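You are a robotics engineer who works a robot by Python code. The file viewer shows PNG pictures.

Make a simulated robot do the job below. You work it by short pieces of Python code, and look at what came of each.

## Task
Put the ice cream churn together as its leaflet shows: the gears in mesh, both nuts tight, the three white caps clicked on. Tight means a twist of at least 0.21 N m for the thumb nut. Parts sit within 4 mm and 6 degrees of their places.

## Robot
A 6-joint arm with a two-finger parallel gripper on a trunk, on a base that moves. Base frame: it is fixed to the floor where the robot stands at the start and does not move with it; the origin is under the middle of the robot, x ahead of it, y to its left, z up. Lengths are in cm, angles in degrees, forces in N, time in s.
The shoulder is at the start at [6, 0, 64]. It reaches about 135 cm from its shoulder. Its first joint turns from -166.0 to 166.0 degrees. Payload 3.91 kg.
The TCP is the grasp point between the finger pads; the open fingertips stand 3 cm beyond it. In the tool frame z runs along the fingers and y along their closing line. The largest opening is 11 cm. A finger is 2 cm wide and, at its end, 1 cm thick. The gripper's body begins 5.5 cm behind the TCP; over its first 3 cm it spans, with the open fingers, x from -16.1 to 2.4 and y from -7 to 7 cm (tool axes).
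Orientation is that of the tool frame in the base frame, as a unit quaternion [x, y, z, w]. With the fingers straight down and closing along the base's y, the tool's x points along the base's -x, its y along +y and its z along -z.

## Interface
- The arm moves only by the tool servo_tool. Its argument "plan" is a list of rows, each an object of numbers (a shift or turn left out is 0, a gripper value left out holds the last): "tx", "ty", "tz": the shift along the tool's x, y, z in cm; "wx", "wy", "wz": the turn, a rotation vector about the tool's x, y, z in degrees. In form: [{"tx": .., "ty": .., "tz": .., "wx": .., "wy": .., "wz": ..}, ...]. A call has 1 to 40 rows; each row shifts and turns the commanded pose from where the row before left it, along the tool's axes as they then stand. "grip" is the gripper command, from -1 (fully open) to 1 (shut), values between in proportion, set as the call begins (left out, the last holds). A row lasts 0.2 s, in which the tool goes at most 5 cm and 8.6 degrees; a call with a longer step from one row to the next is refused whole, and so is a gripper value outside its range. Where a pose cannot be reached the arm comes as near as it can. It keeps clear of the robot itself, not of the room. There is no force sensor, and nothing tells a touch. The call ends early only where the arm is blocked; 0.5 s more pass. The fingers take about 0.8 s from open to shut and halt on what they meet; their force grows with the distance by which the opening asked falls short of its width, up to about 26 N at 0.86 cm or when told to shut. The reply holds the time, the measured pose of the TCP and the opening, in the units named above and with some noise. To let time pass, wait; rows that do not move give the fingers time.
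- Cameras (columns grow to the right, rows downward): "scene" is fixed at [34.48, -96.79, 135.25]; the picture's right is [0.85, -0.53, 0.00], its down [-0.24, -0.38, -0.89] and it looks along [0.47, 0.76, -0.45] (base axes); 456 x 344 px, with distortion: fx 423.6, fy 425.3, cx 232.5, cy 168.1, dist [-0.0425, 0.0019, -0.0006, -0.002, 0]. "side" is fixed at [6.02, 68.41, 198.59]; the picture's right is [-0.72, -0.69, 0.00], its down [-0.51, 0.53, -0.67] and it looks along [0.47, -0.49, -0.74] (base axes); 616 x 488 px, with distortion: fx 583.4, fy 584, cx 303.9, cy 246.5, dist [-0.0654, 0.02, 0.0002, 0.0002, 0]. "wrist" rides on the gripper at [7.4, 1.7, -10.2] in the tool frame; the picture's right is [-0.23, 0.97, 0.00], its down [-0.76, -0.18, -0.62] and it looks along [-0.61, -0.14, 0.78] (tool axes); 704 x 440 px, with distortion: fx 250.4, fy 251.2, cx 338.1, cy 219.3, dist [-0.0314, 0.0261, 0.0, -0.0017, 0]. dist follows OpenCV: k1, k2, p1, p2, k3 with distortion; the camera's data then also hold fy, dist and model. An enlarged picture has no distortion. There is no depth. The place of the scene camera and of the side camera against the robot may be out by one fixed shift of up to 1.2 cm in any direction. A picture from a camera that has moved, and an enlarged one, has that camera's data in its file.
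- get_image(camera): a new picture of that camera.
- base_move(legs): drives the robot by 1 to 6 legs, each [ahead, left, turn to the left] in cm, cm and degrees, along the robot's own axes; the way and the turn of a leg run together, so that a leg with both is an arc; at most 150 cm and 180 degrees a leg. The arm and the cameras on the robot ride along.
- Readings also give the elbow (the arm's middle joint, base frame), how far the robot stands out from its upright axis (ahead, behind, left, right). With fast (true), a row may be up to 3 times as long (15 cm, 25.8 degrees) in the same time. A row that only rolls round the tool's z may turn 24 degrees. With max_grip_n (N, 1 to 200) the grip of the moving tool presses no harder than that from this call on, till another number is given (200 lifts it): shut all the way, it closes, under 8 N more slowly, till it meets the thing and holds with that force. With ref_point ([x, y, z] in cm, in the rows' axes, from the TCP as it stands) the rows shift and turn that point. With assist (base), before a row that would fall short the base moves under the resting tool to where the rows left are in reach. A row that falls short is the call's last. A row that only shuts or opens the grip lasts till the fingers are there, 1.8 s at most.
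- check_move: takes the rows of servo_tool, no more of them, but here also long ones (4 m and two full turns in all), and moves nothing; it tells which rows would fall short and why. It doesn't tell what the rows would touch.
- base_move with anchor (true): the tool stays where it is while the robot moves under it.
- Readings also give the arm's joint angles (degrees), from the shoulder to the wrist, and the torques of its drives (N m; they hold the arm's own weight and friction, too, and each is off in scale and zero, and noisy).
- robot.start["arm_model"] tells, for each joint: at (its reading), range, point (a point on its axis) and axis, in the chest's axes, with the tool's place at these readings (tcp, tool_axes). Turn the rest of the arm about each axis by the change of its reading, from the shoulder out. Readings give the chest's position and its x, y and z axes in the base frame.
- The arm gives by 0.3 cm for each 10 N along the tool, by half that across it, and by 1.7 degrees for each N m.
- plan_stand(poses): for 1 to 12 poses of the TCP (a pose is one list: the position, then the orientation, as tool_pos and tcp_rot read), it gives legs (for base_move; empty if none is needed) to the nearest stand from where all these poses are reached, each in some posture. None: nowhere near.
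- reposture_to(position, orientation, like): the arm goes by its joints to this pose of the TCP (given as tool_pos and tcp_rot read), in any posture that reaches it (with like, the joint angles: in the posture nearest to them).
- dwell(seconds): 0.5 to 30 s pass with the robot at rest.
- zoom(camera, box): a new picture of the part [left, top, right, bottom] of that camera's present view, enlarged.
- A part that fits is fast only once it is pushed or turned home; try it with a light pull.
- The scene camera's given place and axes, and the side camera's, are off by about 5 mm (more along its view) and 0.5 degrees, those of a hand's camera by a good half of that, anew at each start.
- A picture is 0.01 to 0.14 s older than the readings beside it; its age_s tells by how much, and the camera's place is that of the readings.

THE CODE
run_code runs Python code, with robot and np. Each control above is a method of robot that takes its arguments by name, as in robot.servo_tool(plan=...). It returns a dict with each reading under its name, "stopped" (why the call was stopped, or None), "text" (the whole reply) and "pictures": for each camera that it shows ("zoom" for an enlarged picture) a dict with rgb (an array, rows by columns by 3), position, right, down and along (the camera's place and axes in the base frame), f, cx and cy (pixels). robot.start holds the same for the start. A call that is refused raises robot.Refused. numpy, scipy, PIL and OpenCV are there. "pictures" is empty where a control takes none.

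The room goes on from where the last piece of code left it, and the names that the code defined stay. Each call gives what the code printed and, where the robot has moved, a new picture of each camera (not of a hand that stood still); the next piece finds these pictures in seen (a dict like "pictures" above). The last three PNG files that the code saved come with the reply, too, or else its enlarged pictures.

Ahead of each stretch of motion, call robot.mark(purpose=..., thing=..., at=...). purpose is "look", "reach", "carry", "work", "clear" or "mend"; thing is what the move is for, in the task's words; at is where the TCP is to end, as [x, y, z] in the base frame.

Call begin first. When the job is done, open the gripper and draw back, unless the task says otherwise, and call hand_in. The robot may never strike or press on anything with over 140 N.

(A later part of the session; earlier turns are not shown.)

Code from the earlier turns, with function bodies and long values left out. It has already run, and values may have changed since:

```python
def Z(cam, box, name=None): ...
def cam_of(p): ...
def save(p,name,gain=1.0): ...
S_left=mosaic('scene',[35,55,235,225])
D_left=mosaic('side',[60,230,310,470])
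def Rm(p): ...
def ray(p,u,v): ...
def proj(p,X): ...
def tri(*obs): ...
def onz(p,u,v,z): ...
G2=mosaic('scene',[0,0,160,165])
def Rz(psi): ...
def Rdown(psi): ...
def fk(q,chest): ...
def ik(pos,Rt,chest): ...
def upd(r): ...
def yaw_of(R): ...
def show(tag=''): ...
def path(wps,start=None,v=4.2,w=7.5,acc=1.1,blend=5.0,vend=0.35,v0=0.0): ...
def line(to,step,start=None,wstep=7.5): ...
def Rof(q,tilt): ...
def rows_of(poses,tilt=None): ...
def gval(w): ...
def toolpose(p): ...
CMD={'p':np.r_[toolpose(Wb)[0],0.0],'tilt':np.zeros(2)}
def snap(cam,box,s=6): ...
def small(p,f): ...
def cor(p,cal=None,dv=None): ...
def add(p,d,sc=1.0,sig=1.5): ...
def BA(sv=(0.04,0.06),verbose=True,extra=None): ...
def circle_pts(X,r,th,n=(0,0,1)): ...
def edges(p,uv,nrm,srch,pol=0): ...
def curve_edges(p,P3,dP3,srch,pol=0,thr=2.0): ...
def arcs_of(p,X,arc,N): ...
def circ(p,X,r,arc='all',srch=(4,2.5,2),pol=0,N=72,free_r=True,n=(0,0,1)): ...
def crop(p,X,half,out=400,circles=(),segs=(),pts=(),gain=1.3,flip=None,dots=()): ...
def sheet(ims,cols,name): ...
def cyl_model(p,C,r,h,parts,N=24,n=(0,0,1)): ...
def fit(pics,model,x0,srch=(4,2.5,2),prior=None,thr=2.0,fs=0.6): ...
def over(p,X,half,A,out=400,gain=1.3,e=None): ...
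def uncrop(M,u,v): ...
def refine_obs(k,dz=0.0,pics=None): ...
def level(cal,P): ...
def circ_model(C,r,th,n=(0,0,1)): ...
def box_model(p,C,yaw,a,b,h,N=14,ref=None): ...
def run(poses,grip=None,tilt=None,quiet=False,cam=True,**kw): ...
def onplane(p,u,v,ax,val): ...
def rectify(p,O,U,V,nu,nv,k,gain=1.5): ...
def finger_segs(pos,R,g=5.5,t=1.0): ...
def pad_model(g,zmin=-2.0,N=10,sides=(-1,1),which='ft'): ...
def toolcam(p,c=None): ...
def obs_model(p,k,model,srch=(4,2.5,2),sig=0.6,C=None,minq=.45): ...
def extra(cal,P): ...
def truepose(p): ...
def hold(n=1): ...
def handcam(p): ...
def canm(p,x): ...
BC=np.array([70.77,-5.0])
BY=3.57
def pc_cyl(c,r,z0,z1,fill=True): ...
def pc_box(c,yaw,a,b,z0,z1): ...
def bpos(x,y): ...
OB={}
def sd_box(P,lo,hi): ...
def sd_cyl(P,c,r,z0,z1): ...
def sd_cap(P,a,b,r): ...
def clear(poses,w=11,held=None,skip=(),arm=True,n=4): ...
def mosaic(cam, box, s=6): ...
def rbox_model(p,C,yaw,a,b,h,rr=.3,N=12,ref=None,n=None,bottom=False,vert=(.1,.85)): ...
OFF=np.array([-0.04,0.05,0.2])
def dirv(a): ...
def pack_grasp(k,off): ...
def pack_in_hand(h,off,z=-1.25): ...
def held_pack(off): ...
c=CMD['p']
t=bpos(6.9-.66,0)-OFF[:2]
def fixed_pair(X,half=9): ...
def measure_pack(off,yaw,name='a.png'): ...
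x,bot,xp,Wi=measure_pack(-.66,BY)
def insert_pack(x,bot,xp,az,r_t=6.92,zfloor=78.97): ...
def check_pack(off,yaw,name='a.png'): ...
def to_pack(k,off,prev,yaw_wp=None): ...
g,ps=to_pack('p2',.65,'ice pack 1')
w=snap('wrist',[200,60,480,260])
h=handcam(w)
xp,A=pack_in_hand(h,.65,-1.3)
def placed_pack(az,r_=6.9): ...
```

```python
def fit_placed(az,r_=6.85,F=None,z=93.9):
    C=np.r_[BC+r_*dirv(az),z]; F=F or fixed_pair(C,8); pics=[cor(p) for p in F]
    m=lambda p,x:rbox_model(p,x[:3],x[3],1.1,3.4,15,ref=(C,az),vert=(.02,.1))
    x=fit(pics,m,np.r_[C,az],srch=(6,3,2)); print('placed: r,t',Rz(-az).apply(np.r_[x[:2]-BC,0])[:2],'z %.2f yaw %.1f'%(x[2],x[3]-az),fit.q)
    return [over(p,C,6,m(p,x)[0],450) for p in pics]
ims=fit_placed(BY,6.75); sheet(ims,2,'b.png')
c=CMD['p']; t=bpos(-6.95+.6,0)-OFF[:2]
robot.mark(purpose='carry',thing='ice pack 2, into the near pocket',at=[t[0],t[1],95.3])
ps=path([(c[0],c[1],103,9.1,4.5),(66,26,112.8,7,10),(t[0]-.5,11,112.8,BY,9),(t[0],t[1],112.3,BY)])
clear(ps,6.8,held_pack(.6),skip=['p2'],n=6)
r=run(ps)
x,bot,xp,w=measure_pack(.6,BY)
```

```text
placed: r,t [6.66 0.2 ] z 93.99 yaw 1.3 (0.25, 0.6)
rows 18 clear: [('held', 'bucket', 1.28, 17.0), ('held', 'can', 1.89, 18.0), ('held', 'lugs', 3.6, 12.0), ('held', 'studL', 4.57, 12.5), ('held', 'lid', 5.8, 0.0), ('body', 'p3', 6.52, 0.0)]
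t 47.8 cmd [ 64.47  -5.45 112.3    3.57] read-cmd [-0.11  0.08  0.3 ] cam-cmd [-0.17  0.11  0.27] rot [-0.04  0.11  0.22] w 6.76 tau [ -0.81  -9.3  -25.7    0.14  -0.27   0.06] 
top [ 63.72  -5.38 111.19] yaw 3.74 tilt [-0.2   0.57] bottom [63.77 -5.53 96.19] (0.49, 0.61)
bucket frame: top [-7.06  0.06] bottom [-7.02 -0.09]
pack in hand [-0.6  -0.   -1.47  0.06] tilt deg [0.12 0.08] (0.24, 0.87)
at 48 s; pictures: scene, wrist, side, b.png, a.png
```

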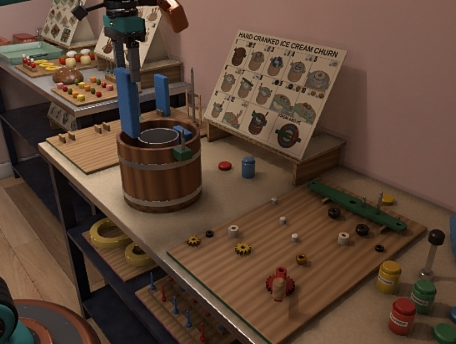

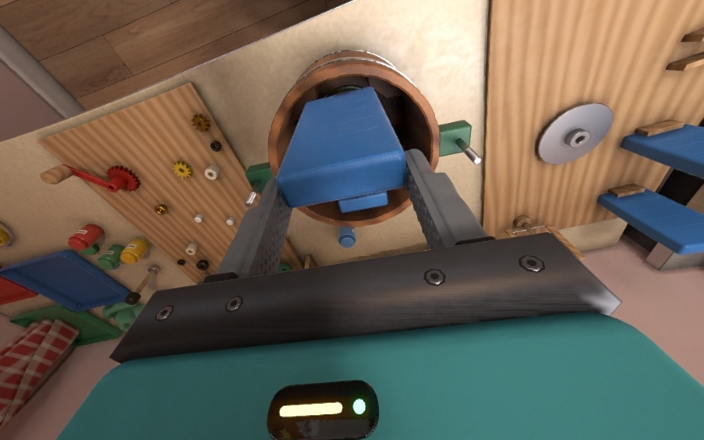

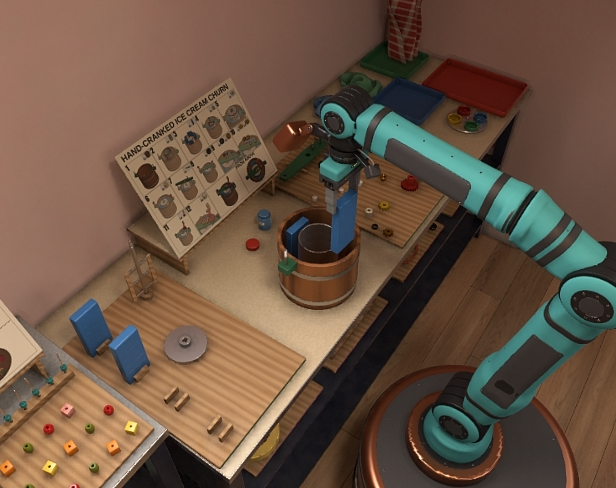

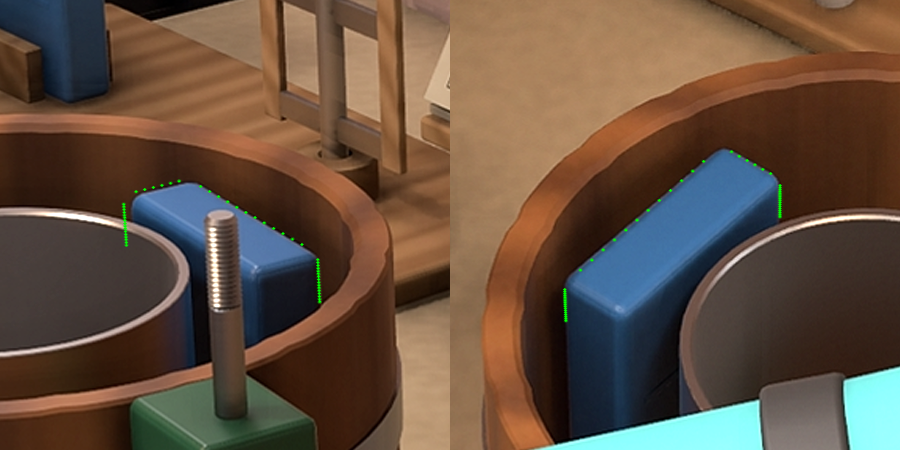

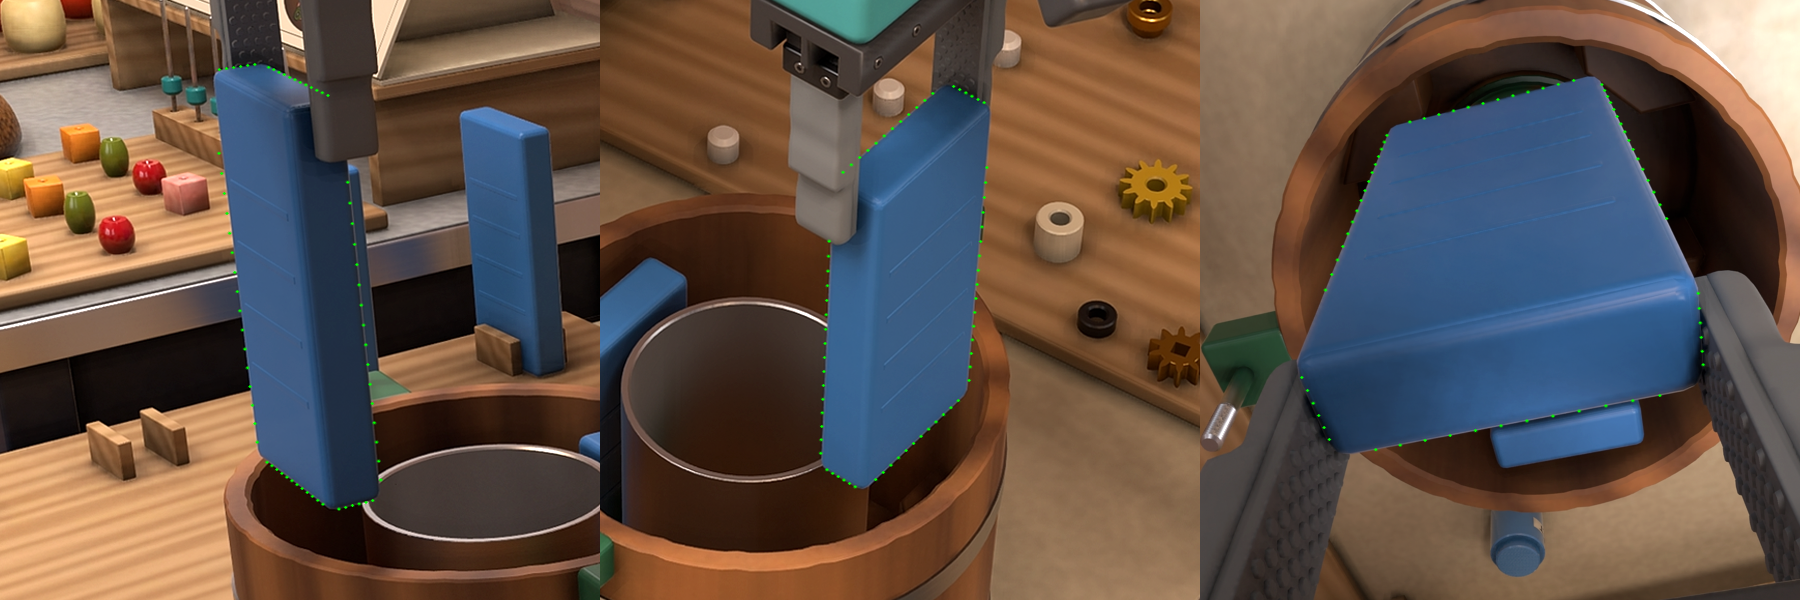

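```python
Wk=snap('wrist',[0,0,704,290])
ps=insert_pack(x,bot+[0,.05,0],xp,BY+180,r_t=6.87,zfloor=78.97); clear(ps,7.7,held_pack(.6),skip=['p2'])
r=run(ps)
check_pack(.6,BY)
```

```text
shift [0.14 0.05] dz -17.215696552866902
rows 14 clear: [('finger', 'bucket', 0.14, 13.0), ('held', 'bucket', 0.57, 1.5), ('held', 'can', 0.67, 2.0), ('finger', 'can', 1.38, 14.0)]
t 50.9 cmd [64.61 -5.39 95.08  3.57] read-cmd [-0.26  0.1   0.08] cam-cmd [-0.21  0.19  0.26] rot [-0.07  0.25  0.05] w 6.76 tau [ -0.35  -8.23 -25.92   0.17  -0.38  -0.07] 
in hand [-0.66 -0.02 -1.37  0.13] (0.04, 0.45)
at 51 s; pictures: scene, wrist, side, a.png
```

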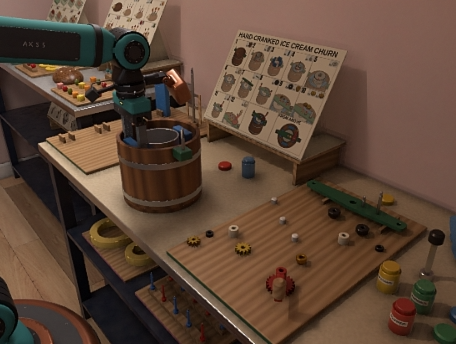

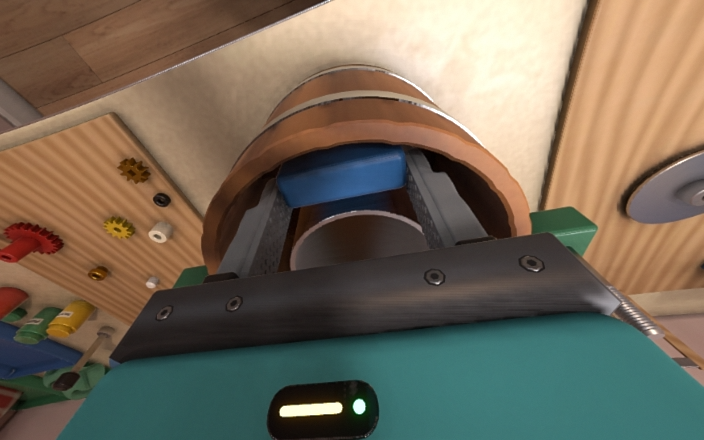

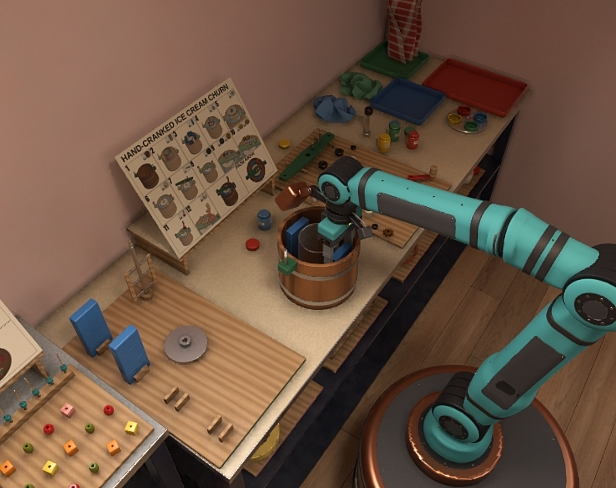

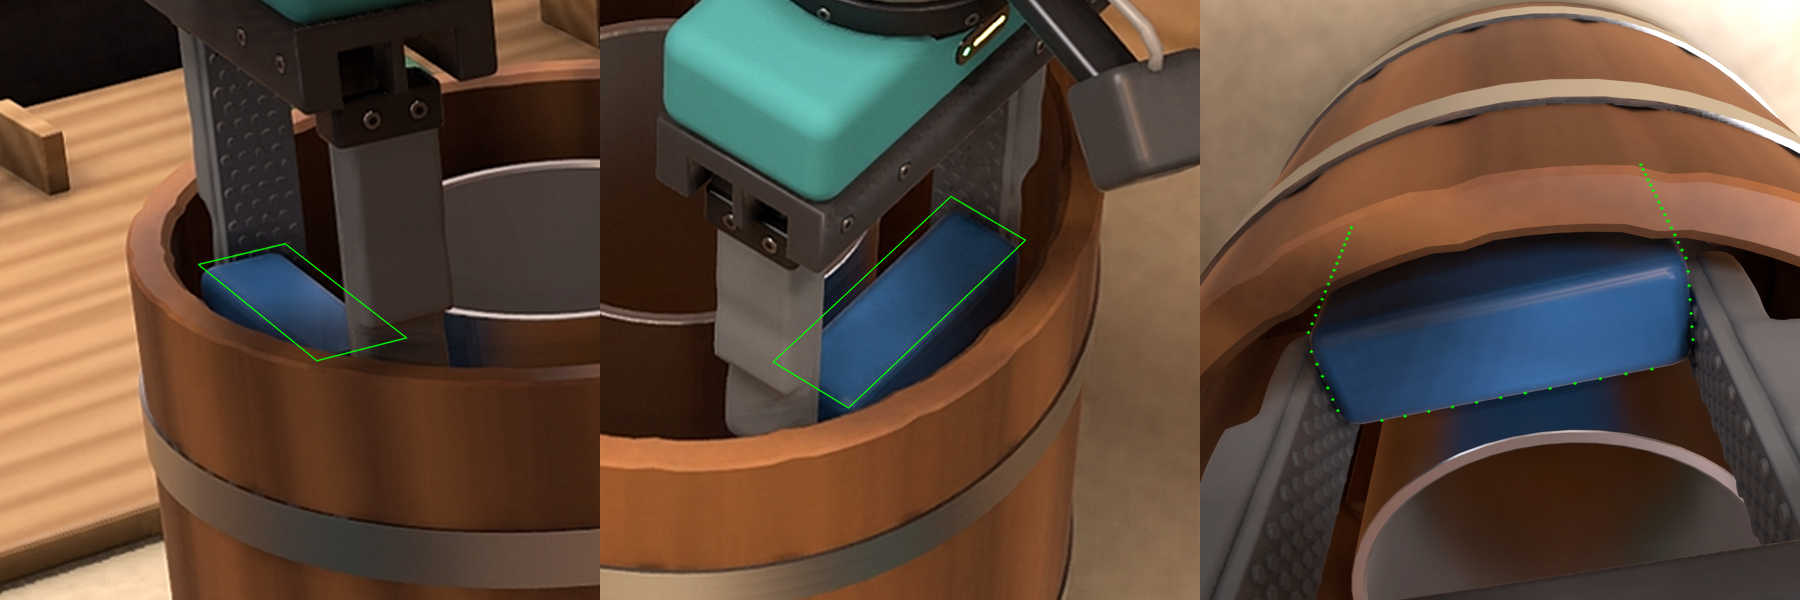

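```python
OB['p2']=pc_box(bpos(-6.95,0),BY,1.1,3.4,85,94)
OFF=np.array([-0.08,0.08,0.22])
g,ps=to_pack('p3',-.65,'ice pack 2')
robot.mark(purpose='reach',thing='ice pack 3',at=list(g+OFF))
r=run(ps); r=run(hold(),grip=0)
w=snap('wrist',[200,60,480,260]); h=handcam(w); xp,A=pack_in_hand(h,-.65,-1.35)
sheet(placed_pack(BY+180)+[over(h,xp[:3]-[0,0,3],6,A,600,1.1)],3,'a.png')
c=CMD['p']; t=bpos(0,-6.92+.68)-OFF[:2]
ps=path([(c[0],c[1],103,9.1,4.5),(79,26,112.8,-15,10),(77.5,0,112.8,-70,9),(t[0],t[1],112.2,BY-90)])
clear(ps,6.8,held_pack(-.68),skip=['p3'],n=6)
```

```text
rows 22 clear: [('finger', 'bucket', 0.14, 0.0), ('finger', 'p3', 0.36, 20.5), ('finger', 'p2', 0.44, 0.0), ('finger', 'can', 1.38, 0.0), ('finger', 'studL', 1.59, 9.0), ('body', 'studR', 5.46, 0.0)]
t 57.1 cmd [80.95 44.91 95.    9.1 ] read-cmd [-0.16  0.22  0.33] cam-cmd [-0.03  0.25  0.27] rot [ 0.   -0.16 -0.11] w 7.67 tau [ -0.34 -47.46 -25.33   0.    -0.13  -0.02] 
t 58.1 cmd [80.95 44.91 95.    9.1 ] read-cmd [-0.03  0.18  0.23] cam-cmd [-0.15  0.2   0.21] rot [ 0.05  0.16 -0.09] w 6.79 tau [ -0.24 -48.02 -25.62   0.    -0.54   0.05] 
pack in hand [ 0.6  -0.02 -1.41  0.5 ] tilt deg [-0.09  0.23] (0.31, 0.6)
rows 21 clear: [('held', 'bucket', 1.2, 21.0), ('held', 'can', 1.65, 20.0), ('held', 'p1', 2.09, 18.5), ('held', 'lugs', 2.19, 21.0), ('held', 'studR', 3.69, 21.0), ('held', 'lid', 3.93, 0.0)]
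at 58 s; pictures: scene, wrist, side, a.png
```

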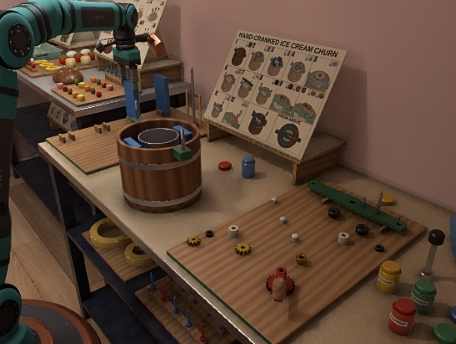

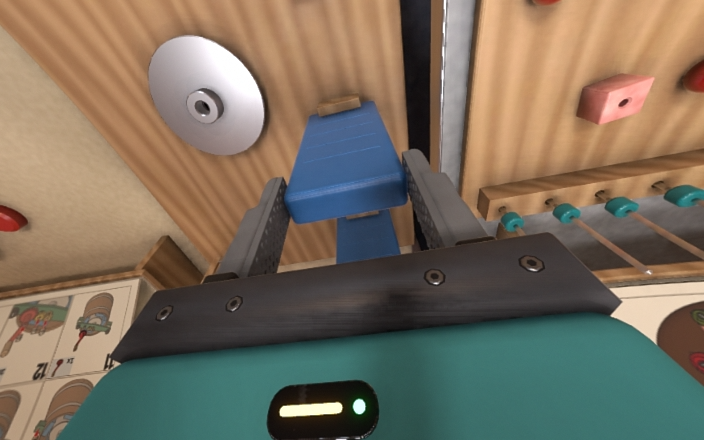

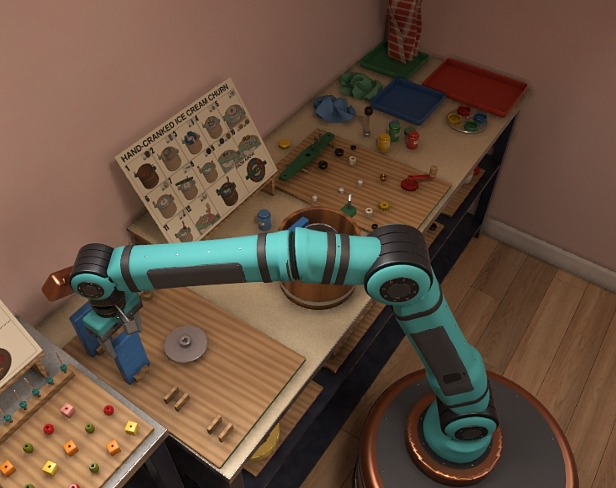

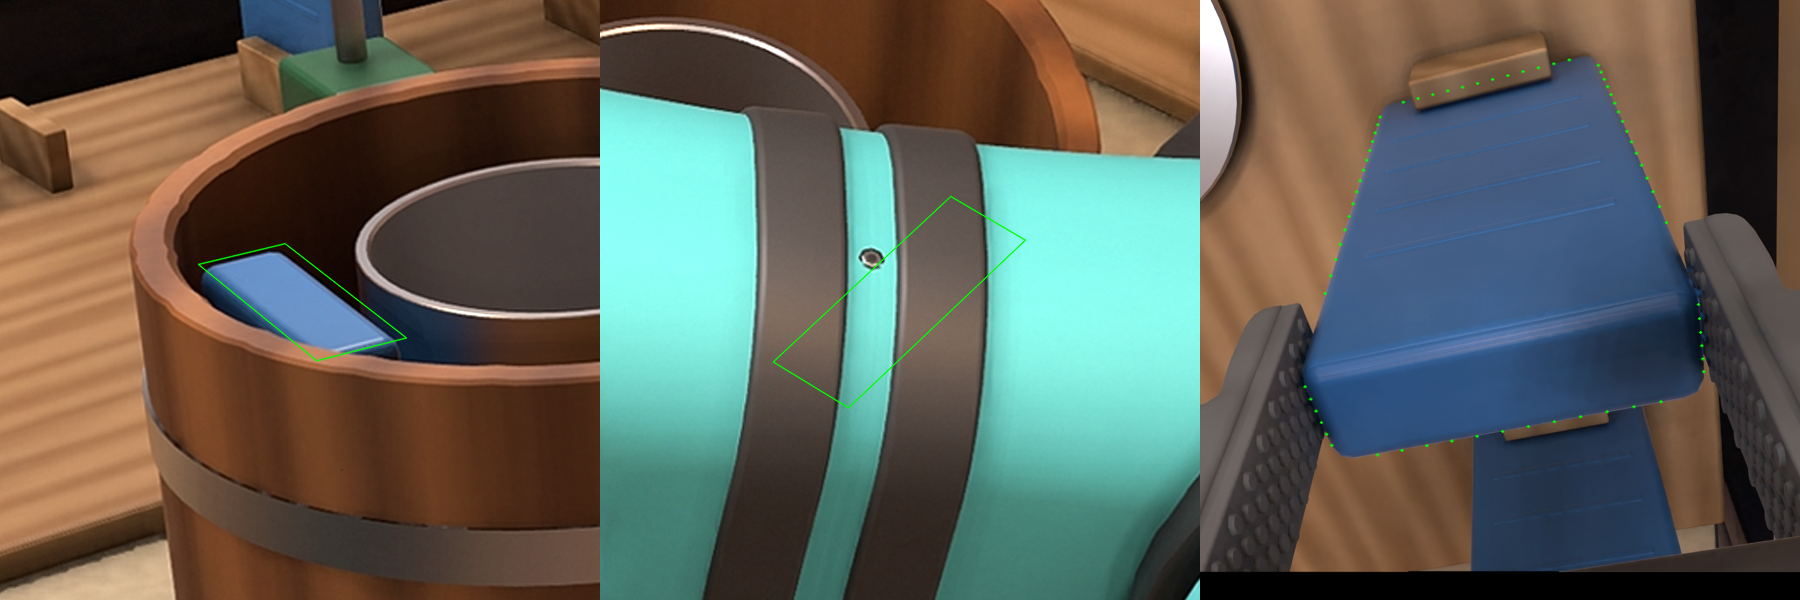

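```python
Wl=snap('wrist',[120,20,300,170])
c=CMD['p']; t=bpos(0,-6.92+.62)-OFF[:2]
ps=path([(c[0],c[1],103,9.1,4.5),(79.5,26,112.8,-15,10),(77.5,0,112.8,-70,9),(t[0],t[1],112.2,BY-90.3)])
robot.mark(purpose='carry',thing='ice pack 3, into the right pocket',at=[t[0],t[1],95.3])
r=run(ps)
x,bot,xp,w=measure_pack(-.62,BY-90)
Wm=snap('wrist',[0,0,704,290]); save(small(Wm,.45),'b.png',1.2)
```

```text
t 63.4 cmd [ 71.24 -11.37 112.2  -86.73] read-cmd [-0.11 -0.02  0.32] cam-cmd [-0.06 -0.03  0.3 ] rot [ 0.06  0.26 -0.07] w 6.79 tau [ -0.68 -15.46 -25.67  -0.07  -0.15   0.11] 
top [ 71.28 -11.85 111.17] yaw -87.72 tilt [0.07 0.31] bottom [ 71.27 -11.93  96.17] (0.33, 0.58)
bucket frame: top [ 0.09 -6.87] bottom [ 0.06 -6.95]
pack in hand [ 0.65 -0.02 -1.4   0.14] tilt deg [0.21 0.19] (0.12, 0.82)
at 63 s; pictures: scene, wrist, side, a.png, b.png
```

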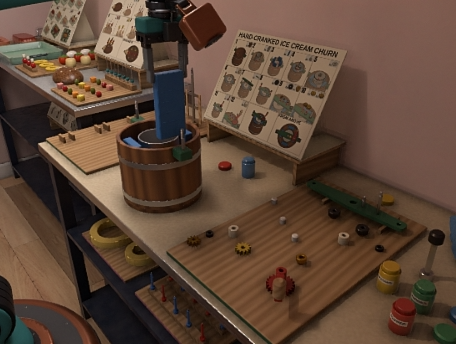

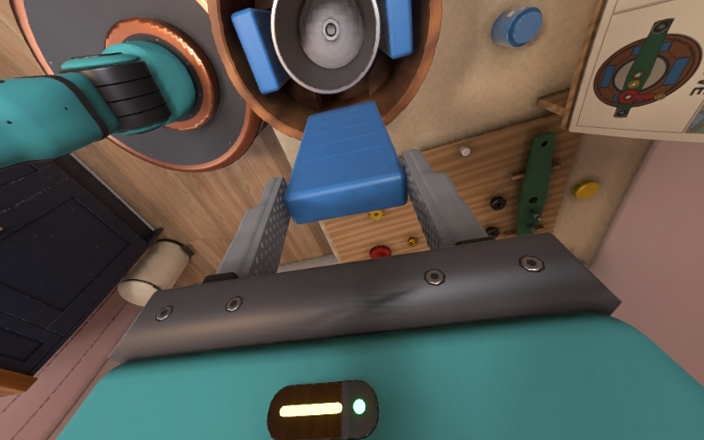

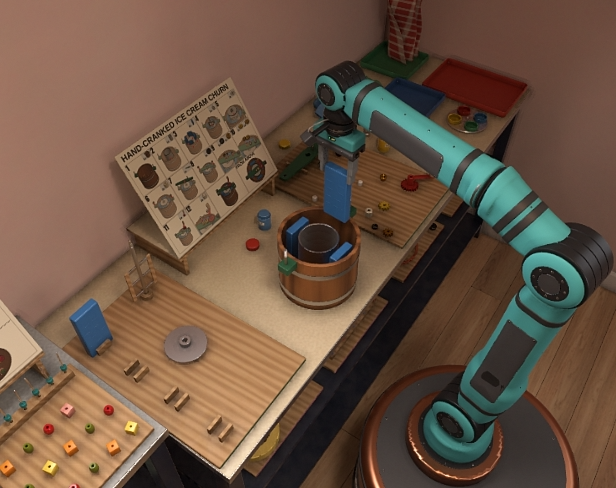

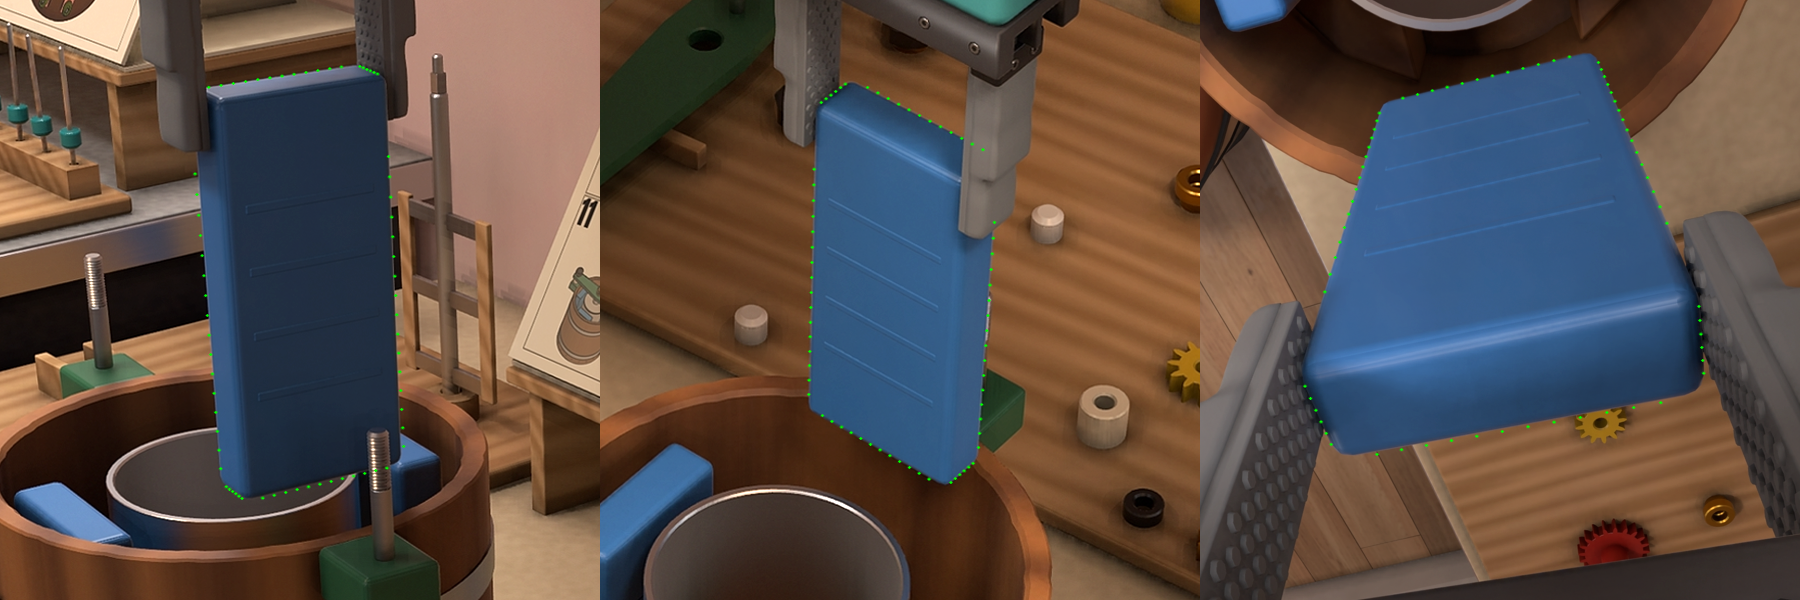

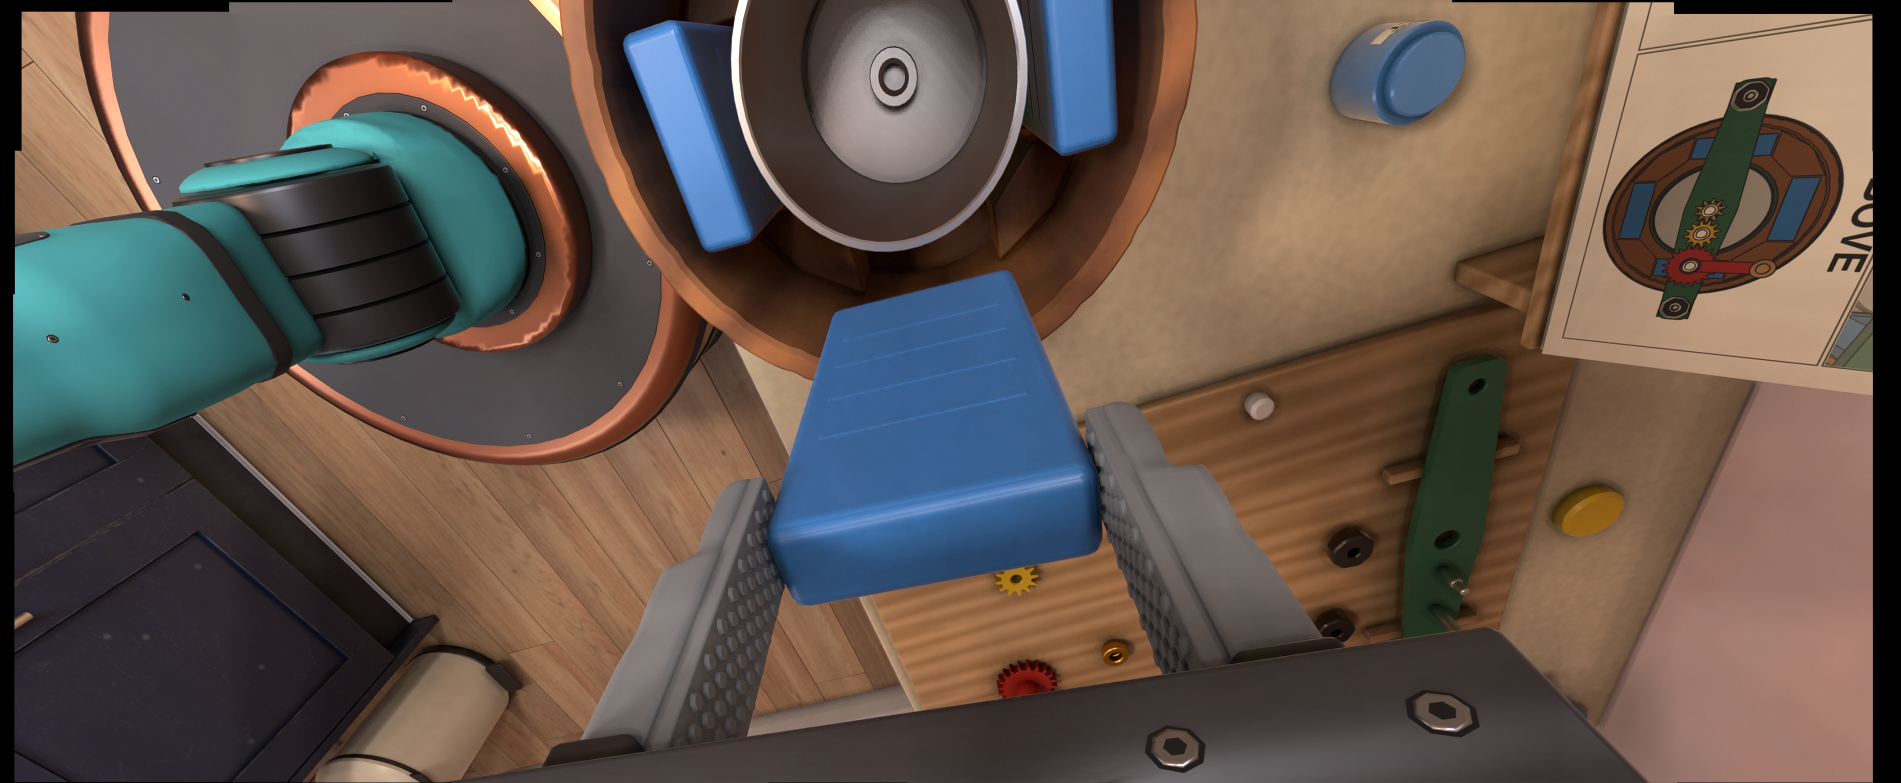

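```python
ps=insert_pack(x,bot+[-.09,0,0],xp,BY-90,r_t=6.92,zfloor=78.97); clear(ps,7.7,held_pack(-.62),skip=['p3'])
r=run(ps)
check_pack(-.62,BY-90)
```

```text
shift [0.02 0.03] dz -17.199544972837643
rows 14 clear: [('finger', 'bucket', -0.05, 13.0), ('held', 'bucket', 0.33, 1.5), ('held', 'can', 0.88, 2.0), ('finger', 'can', 1.45, 13.5)]
t 66.6 cmd [ 71.27 -11.34  95.   -86.73] read-cmd [-0.09  0.13  0.37] cam-cmd [-0.17  0.04  0.45] rot [-0.1   0.33  0.01] w 6.79 tau [ -0.61 -14.86 -24.51  -0.04  -0.29  -0.02] 
in hand [ 0.62 -0.03 -1.44  0.29] (0.3, 0.55)
at 67 s; pictures: scene, wrist, side, a.png
```

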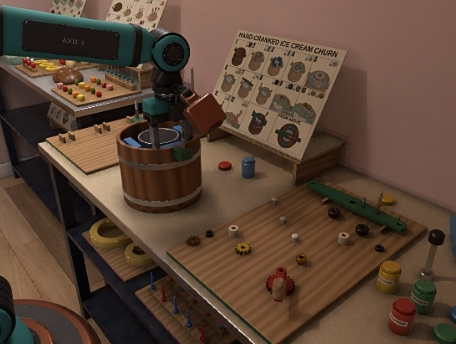

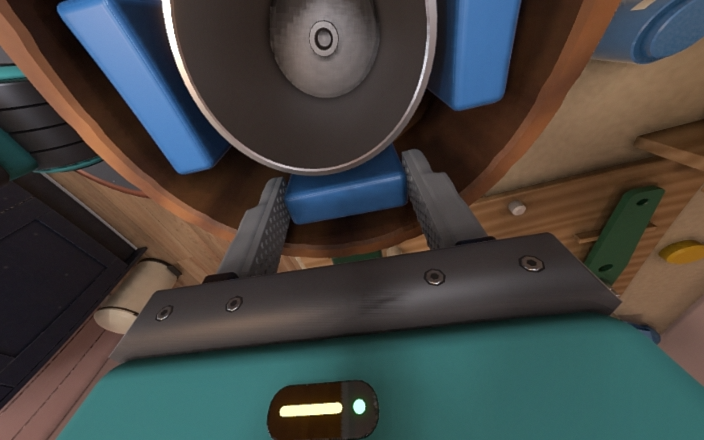

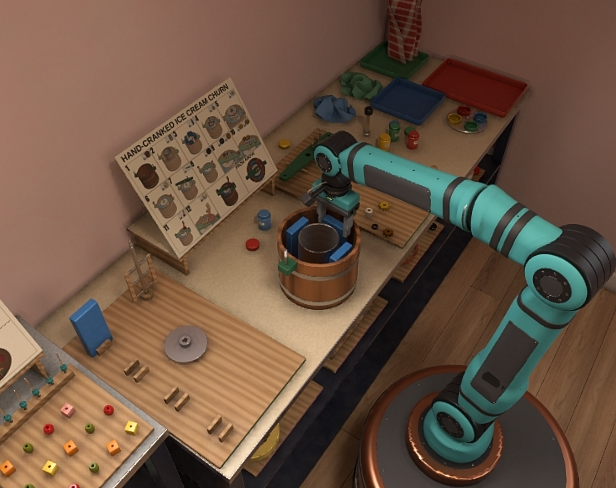

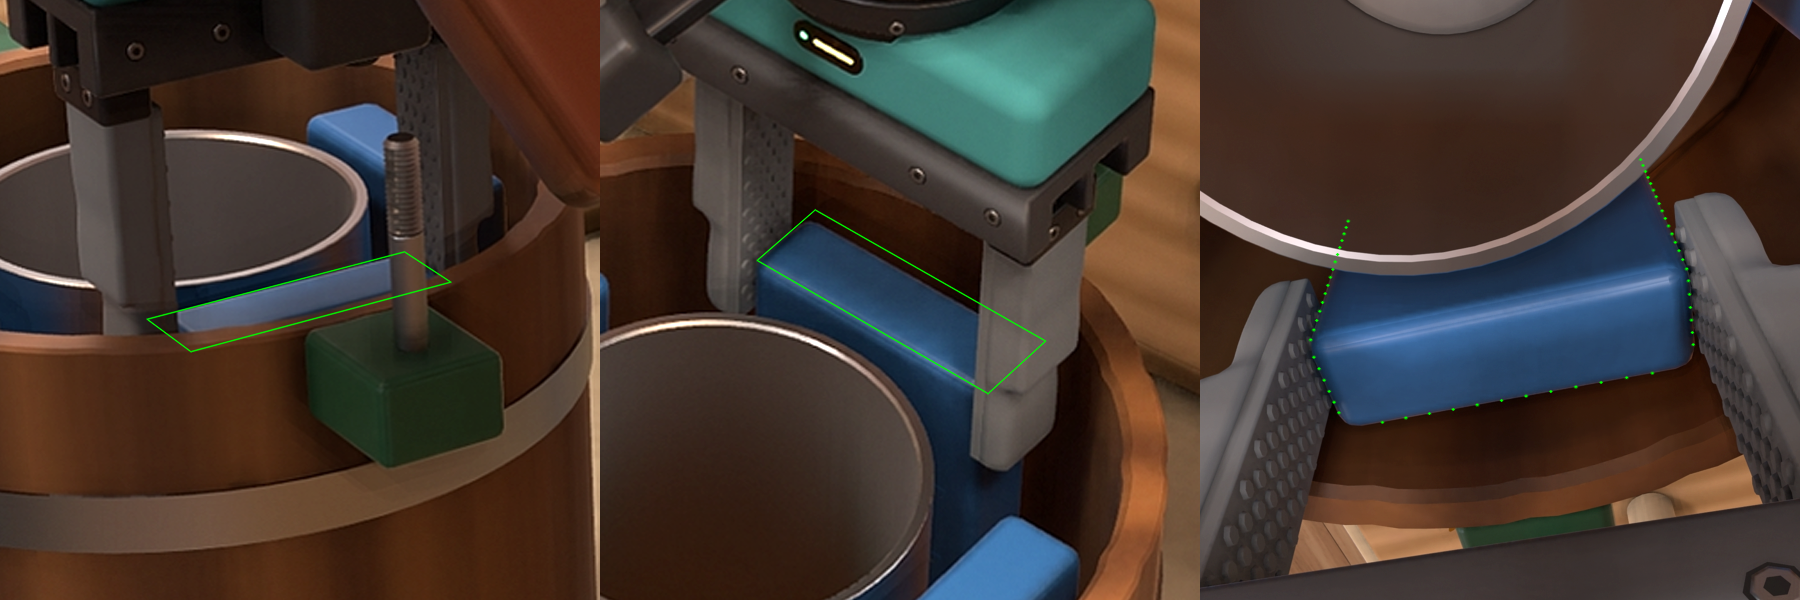

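```python
Wn=snap('wrist',[50,0,600,200])
OB['p3']=pc_box(bpos(0,-6.92),BY+90,1.1,3.4,85,94)
g=pack_grasp('p4',-.65)+[0,-.08,0]; c=CMD['p'].copy()
ps=path([(c[0],c[1],105.5,c[3],5.5),(82,22,105,-25,12),(g[0],g[1],103.5,9.1,4.5),(g[0],g[1],g[2],9.1)])
clear(ps,7.6,n=10)
Dw=snap('side',[0,255,150,420]); save(Dw,'a.png',1.3)
```

```text
rows 24 clear: [('finger', 'bucket', -0.0, 0.0), ('finger', 'p4', 0.23, 24.0), ('finger', 'p3', 0.3, 0.0), ('finger', 'can', 1.42, 0.0), ('body', 'wall', 1.45, 22.0), ('finger', 'p1', 1.91, 0.0), ('finger', 'p2', 1.91, 0.0), ('body', 'studR', 1.98, 0.0), ('finger', 'lugs', 3.31, 0.0), ('finger', 'studL', 3.94, 9.5)]
at 67 s; pictures: a.png
```

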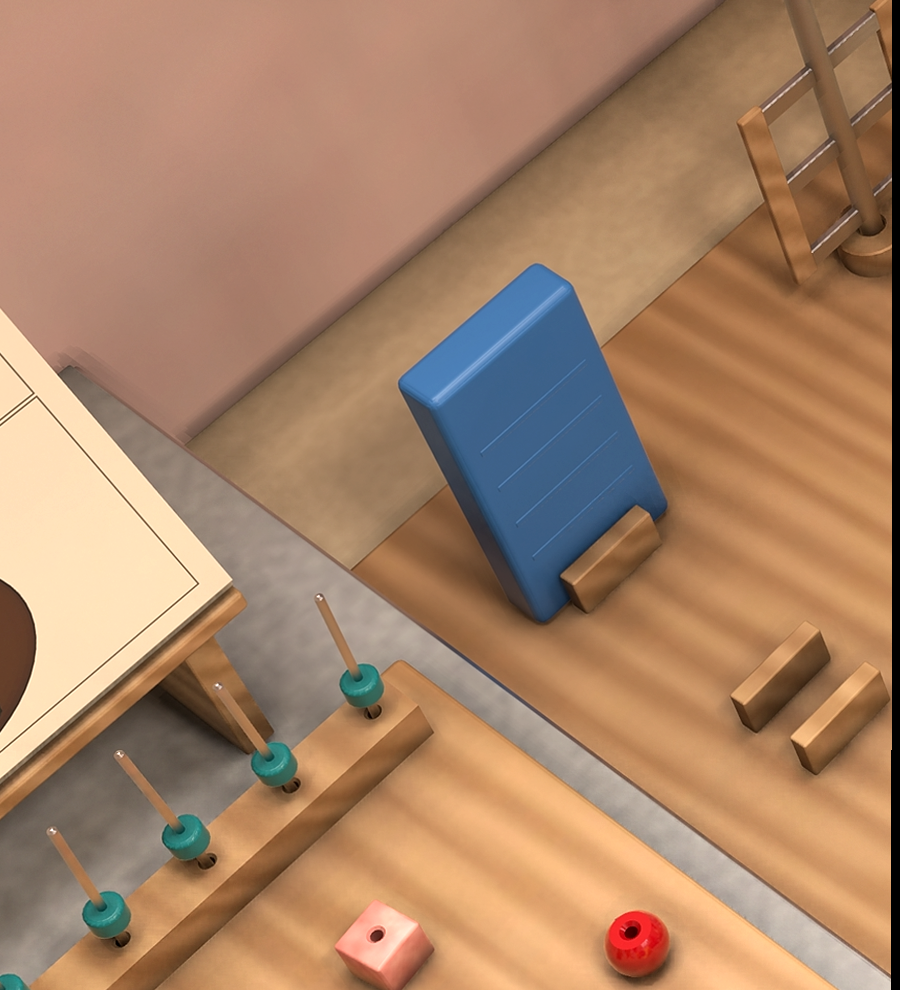

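```python
c1=tri((cor(G2),847,413),(cor(Dw),232,582)); print('neighbour leaflet corner',c1)
print('skewer',tri((cor(S_left),573,68),(cor(Dw),319,596)))
assert c1[0][1]>56
robot.mark(purpose='clear',thing='ice pack 3',at=[c[0],c[1],103])
run(hold(),grip=7.65,quiet=True)
robot.mark(purpose='reach',thing='ice pack 4',at=list(g+OFF))
r=run(ps); r=run(hold(),grip=0)
Wo=snap('wrist',[0,0,500,290]); h=handcam(Wo); xp,A=pack_in_hand(h,-.65,-1.35)
sheet(placed_pack(BY-90)+[over(h,xp[:3]-[0,0,3],6,A,600,1.1)],3,'a.png')
save(small(Wo,.5),'b.png',1.2)
```

```text
neighbour leaflet corner (array([90.88, 58.88, 94.29]), [0.192, 0.192])
skewer (array([86.43, 57.36, 96.24]), [0.02, 0.02])
t 73.0 cmd [93.3  46.82 95.    9.1 ] read-cmd [-0.03  0.24  0.24] cam-cmd [-0.17  0.22  0.25] rot [-0.17  0.13 -0.32] w 7.67 tau [  0.01 -59.38 -24.76  -0.06  -0.34  -0.03] 
t 74.0 cmd [93.3  46.82 95.    9.1 ] read-cmd [-0.02  0.23  0.19] cam-cmd [-0.05  0.06  0.28] rot [-0.14  0.21 -0.11] w 6.76 tau [ -0.1  -59.16 -25.55   0.02  -0.17   0.04] 
pack in hand [ 0.61 -0.02 -1.42  0.17] tilt deg [-0.13 -0.05] (0.12, 0.69)
at 74 s; pictures: scene, wrist, side, a.png, b.png
```

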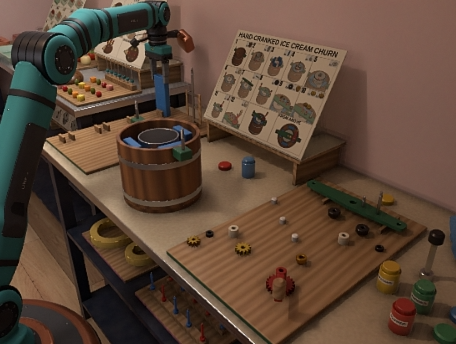

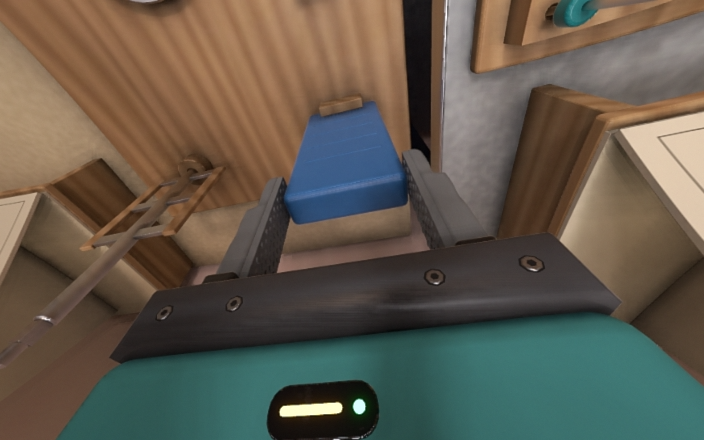

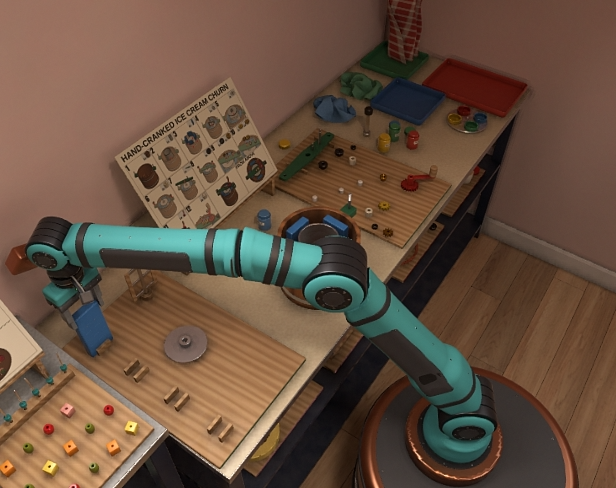

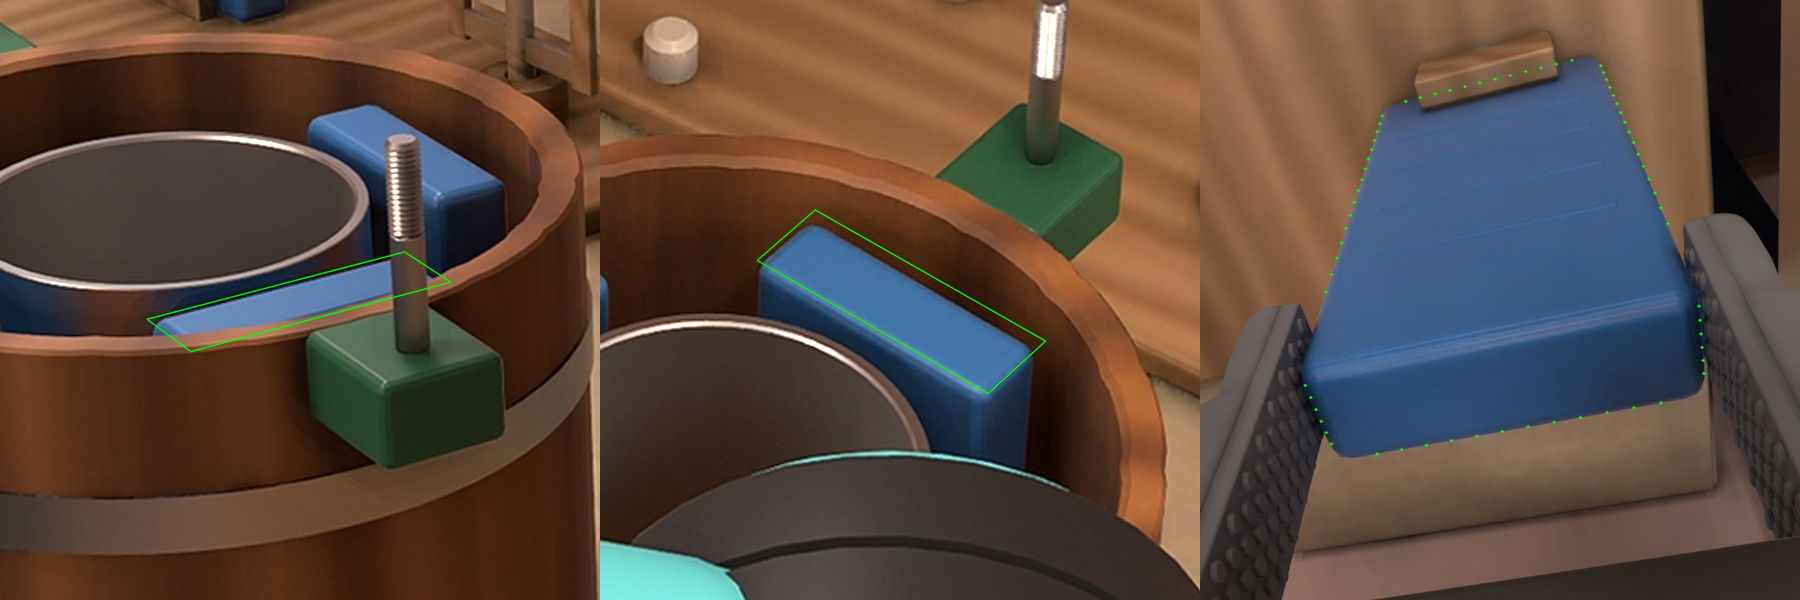

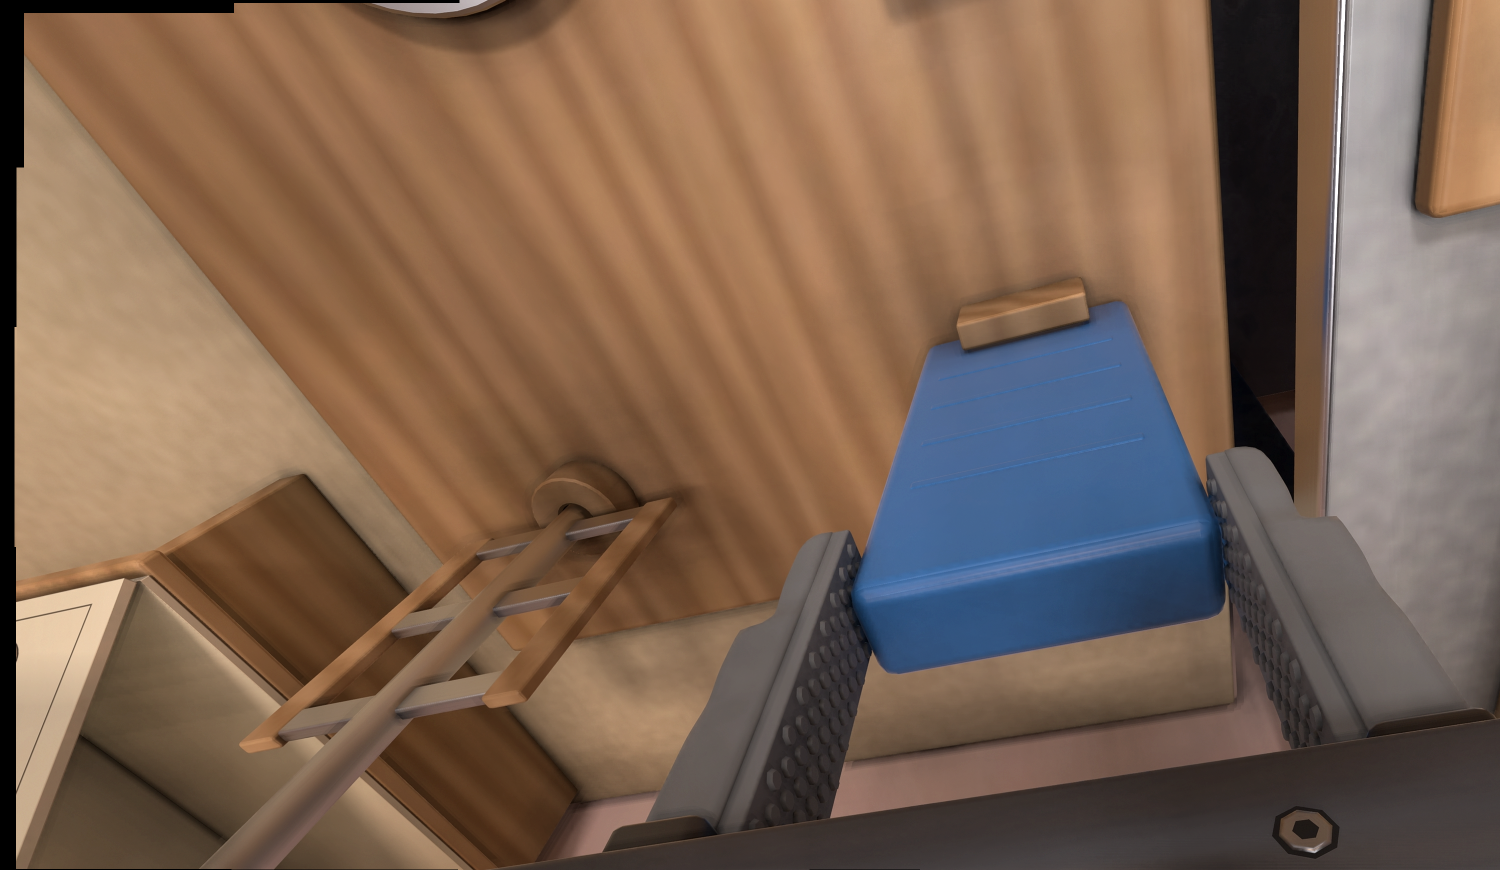

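```python
Wo2=snap('wrist',[0,250,130,400])
OB['neigh']=np.vstack([pc_box([100,70],9,10.5,10,90,120)[::2],pc_box([86,66],9,.5,9,88,96.5),pc_box([80,62],9,28,10,84,87)[::3]])
c=CMD['p']; t=bpos(0,6.92-.62)-OFF[:2]
ps=path([(c[0],c[1],103,9.1,4.5),(84,28,112.8,25,10),(78,1,112.8,80,6),(t[0],t[1],112.3,BY+89.9)])
clear(ps,6.8,held_pack(-.62),skip=['p4'],n=8)
robot.mark(purpose='carry',thing='ice pack 4, into the left pocket',at=[t[0],t[1],95.3])
r=run(ps)
x,bot,xp,w=measure_pack(-.62,BY+90)
Wp=snap('wrist',[0,0,704,290]); save(small(Wp,.45),'b.png',1.2)
```

```text
rows 20 clear: [('held', 'bucket', 1.34, 19.5), ('body', 'wall', 1.45, 0.0), ('held', 'can', 1.85, 20.0), ('held', 'lugs', 2.07, 17.0), ('held', 'p1', 2.86, 18.0), ('held', 'studL', 3.5, 17.5), ('held', 'neigh', 3.67, 0.0), ('held', 'p2', 3.98, 20.0)]
t 78.5 cmd [ 70.46   1.21 112.3   93.47] read-cmd [-0.09  0.07  0.25] cam-cmd [-0.17  0.06  0.18] rot [-0.01  0.25 -0.07] w 6.76 tau [  0.5  -16.41 -25.84   0.32  -0.04   0.01] 
top [ 70.44   1.69 111.27] yaw 92.38 tilt [-0.18  0.02] bottom [70.49  1.68 96.27] (0.39, 0.65)
bucket frame: top [0.09 6.7 ] bottom [0.14 6.69]
pack in hand [ 0.65 -0.03 -1.34  0.25] tilt deg [ 0.05 -0.13] (0.15, 0.76)
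at 79 s; pictures: scene, wrist, side, a.png, b.png
```

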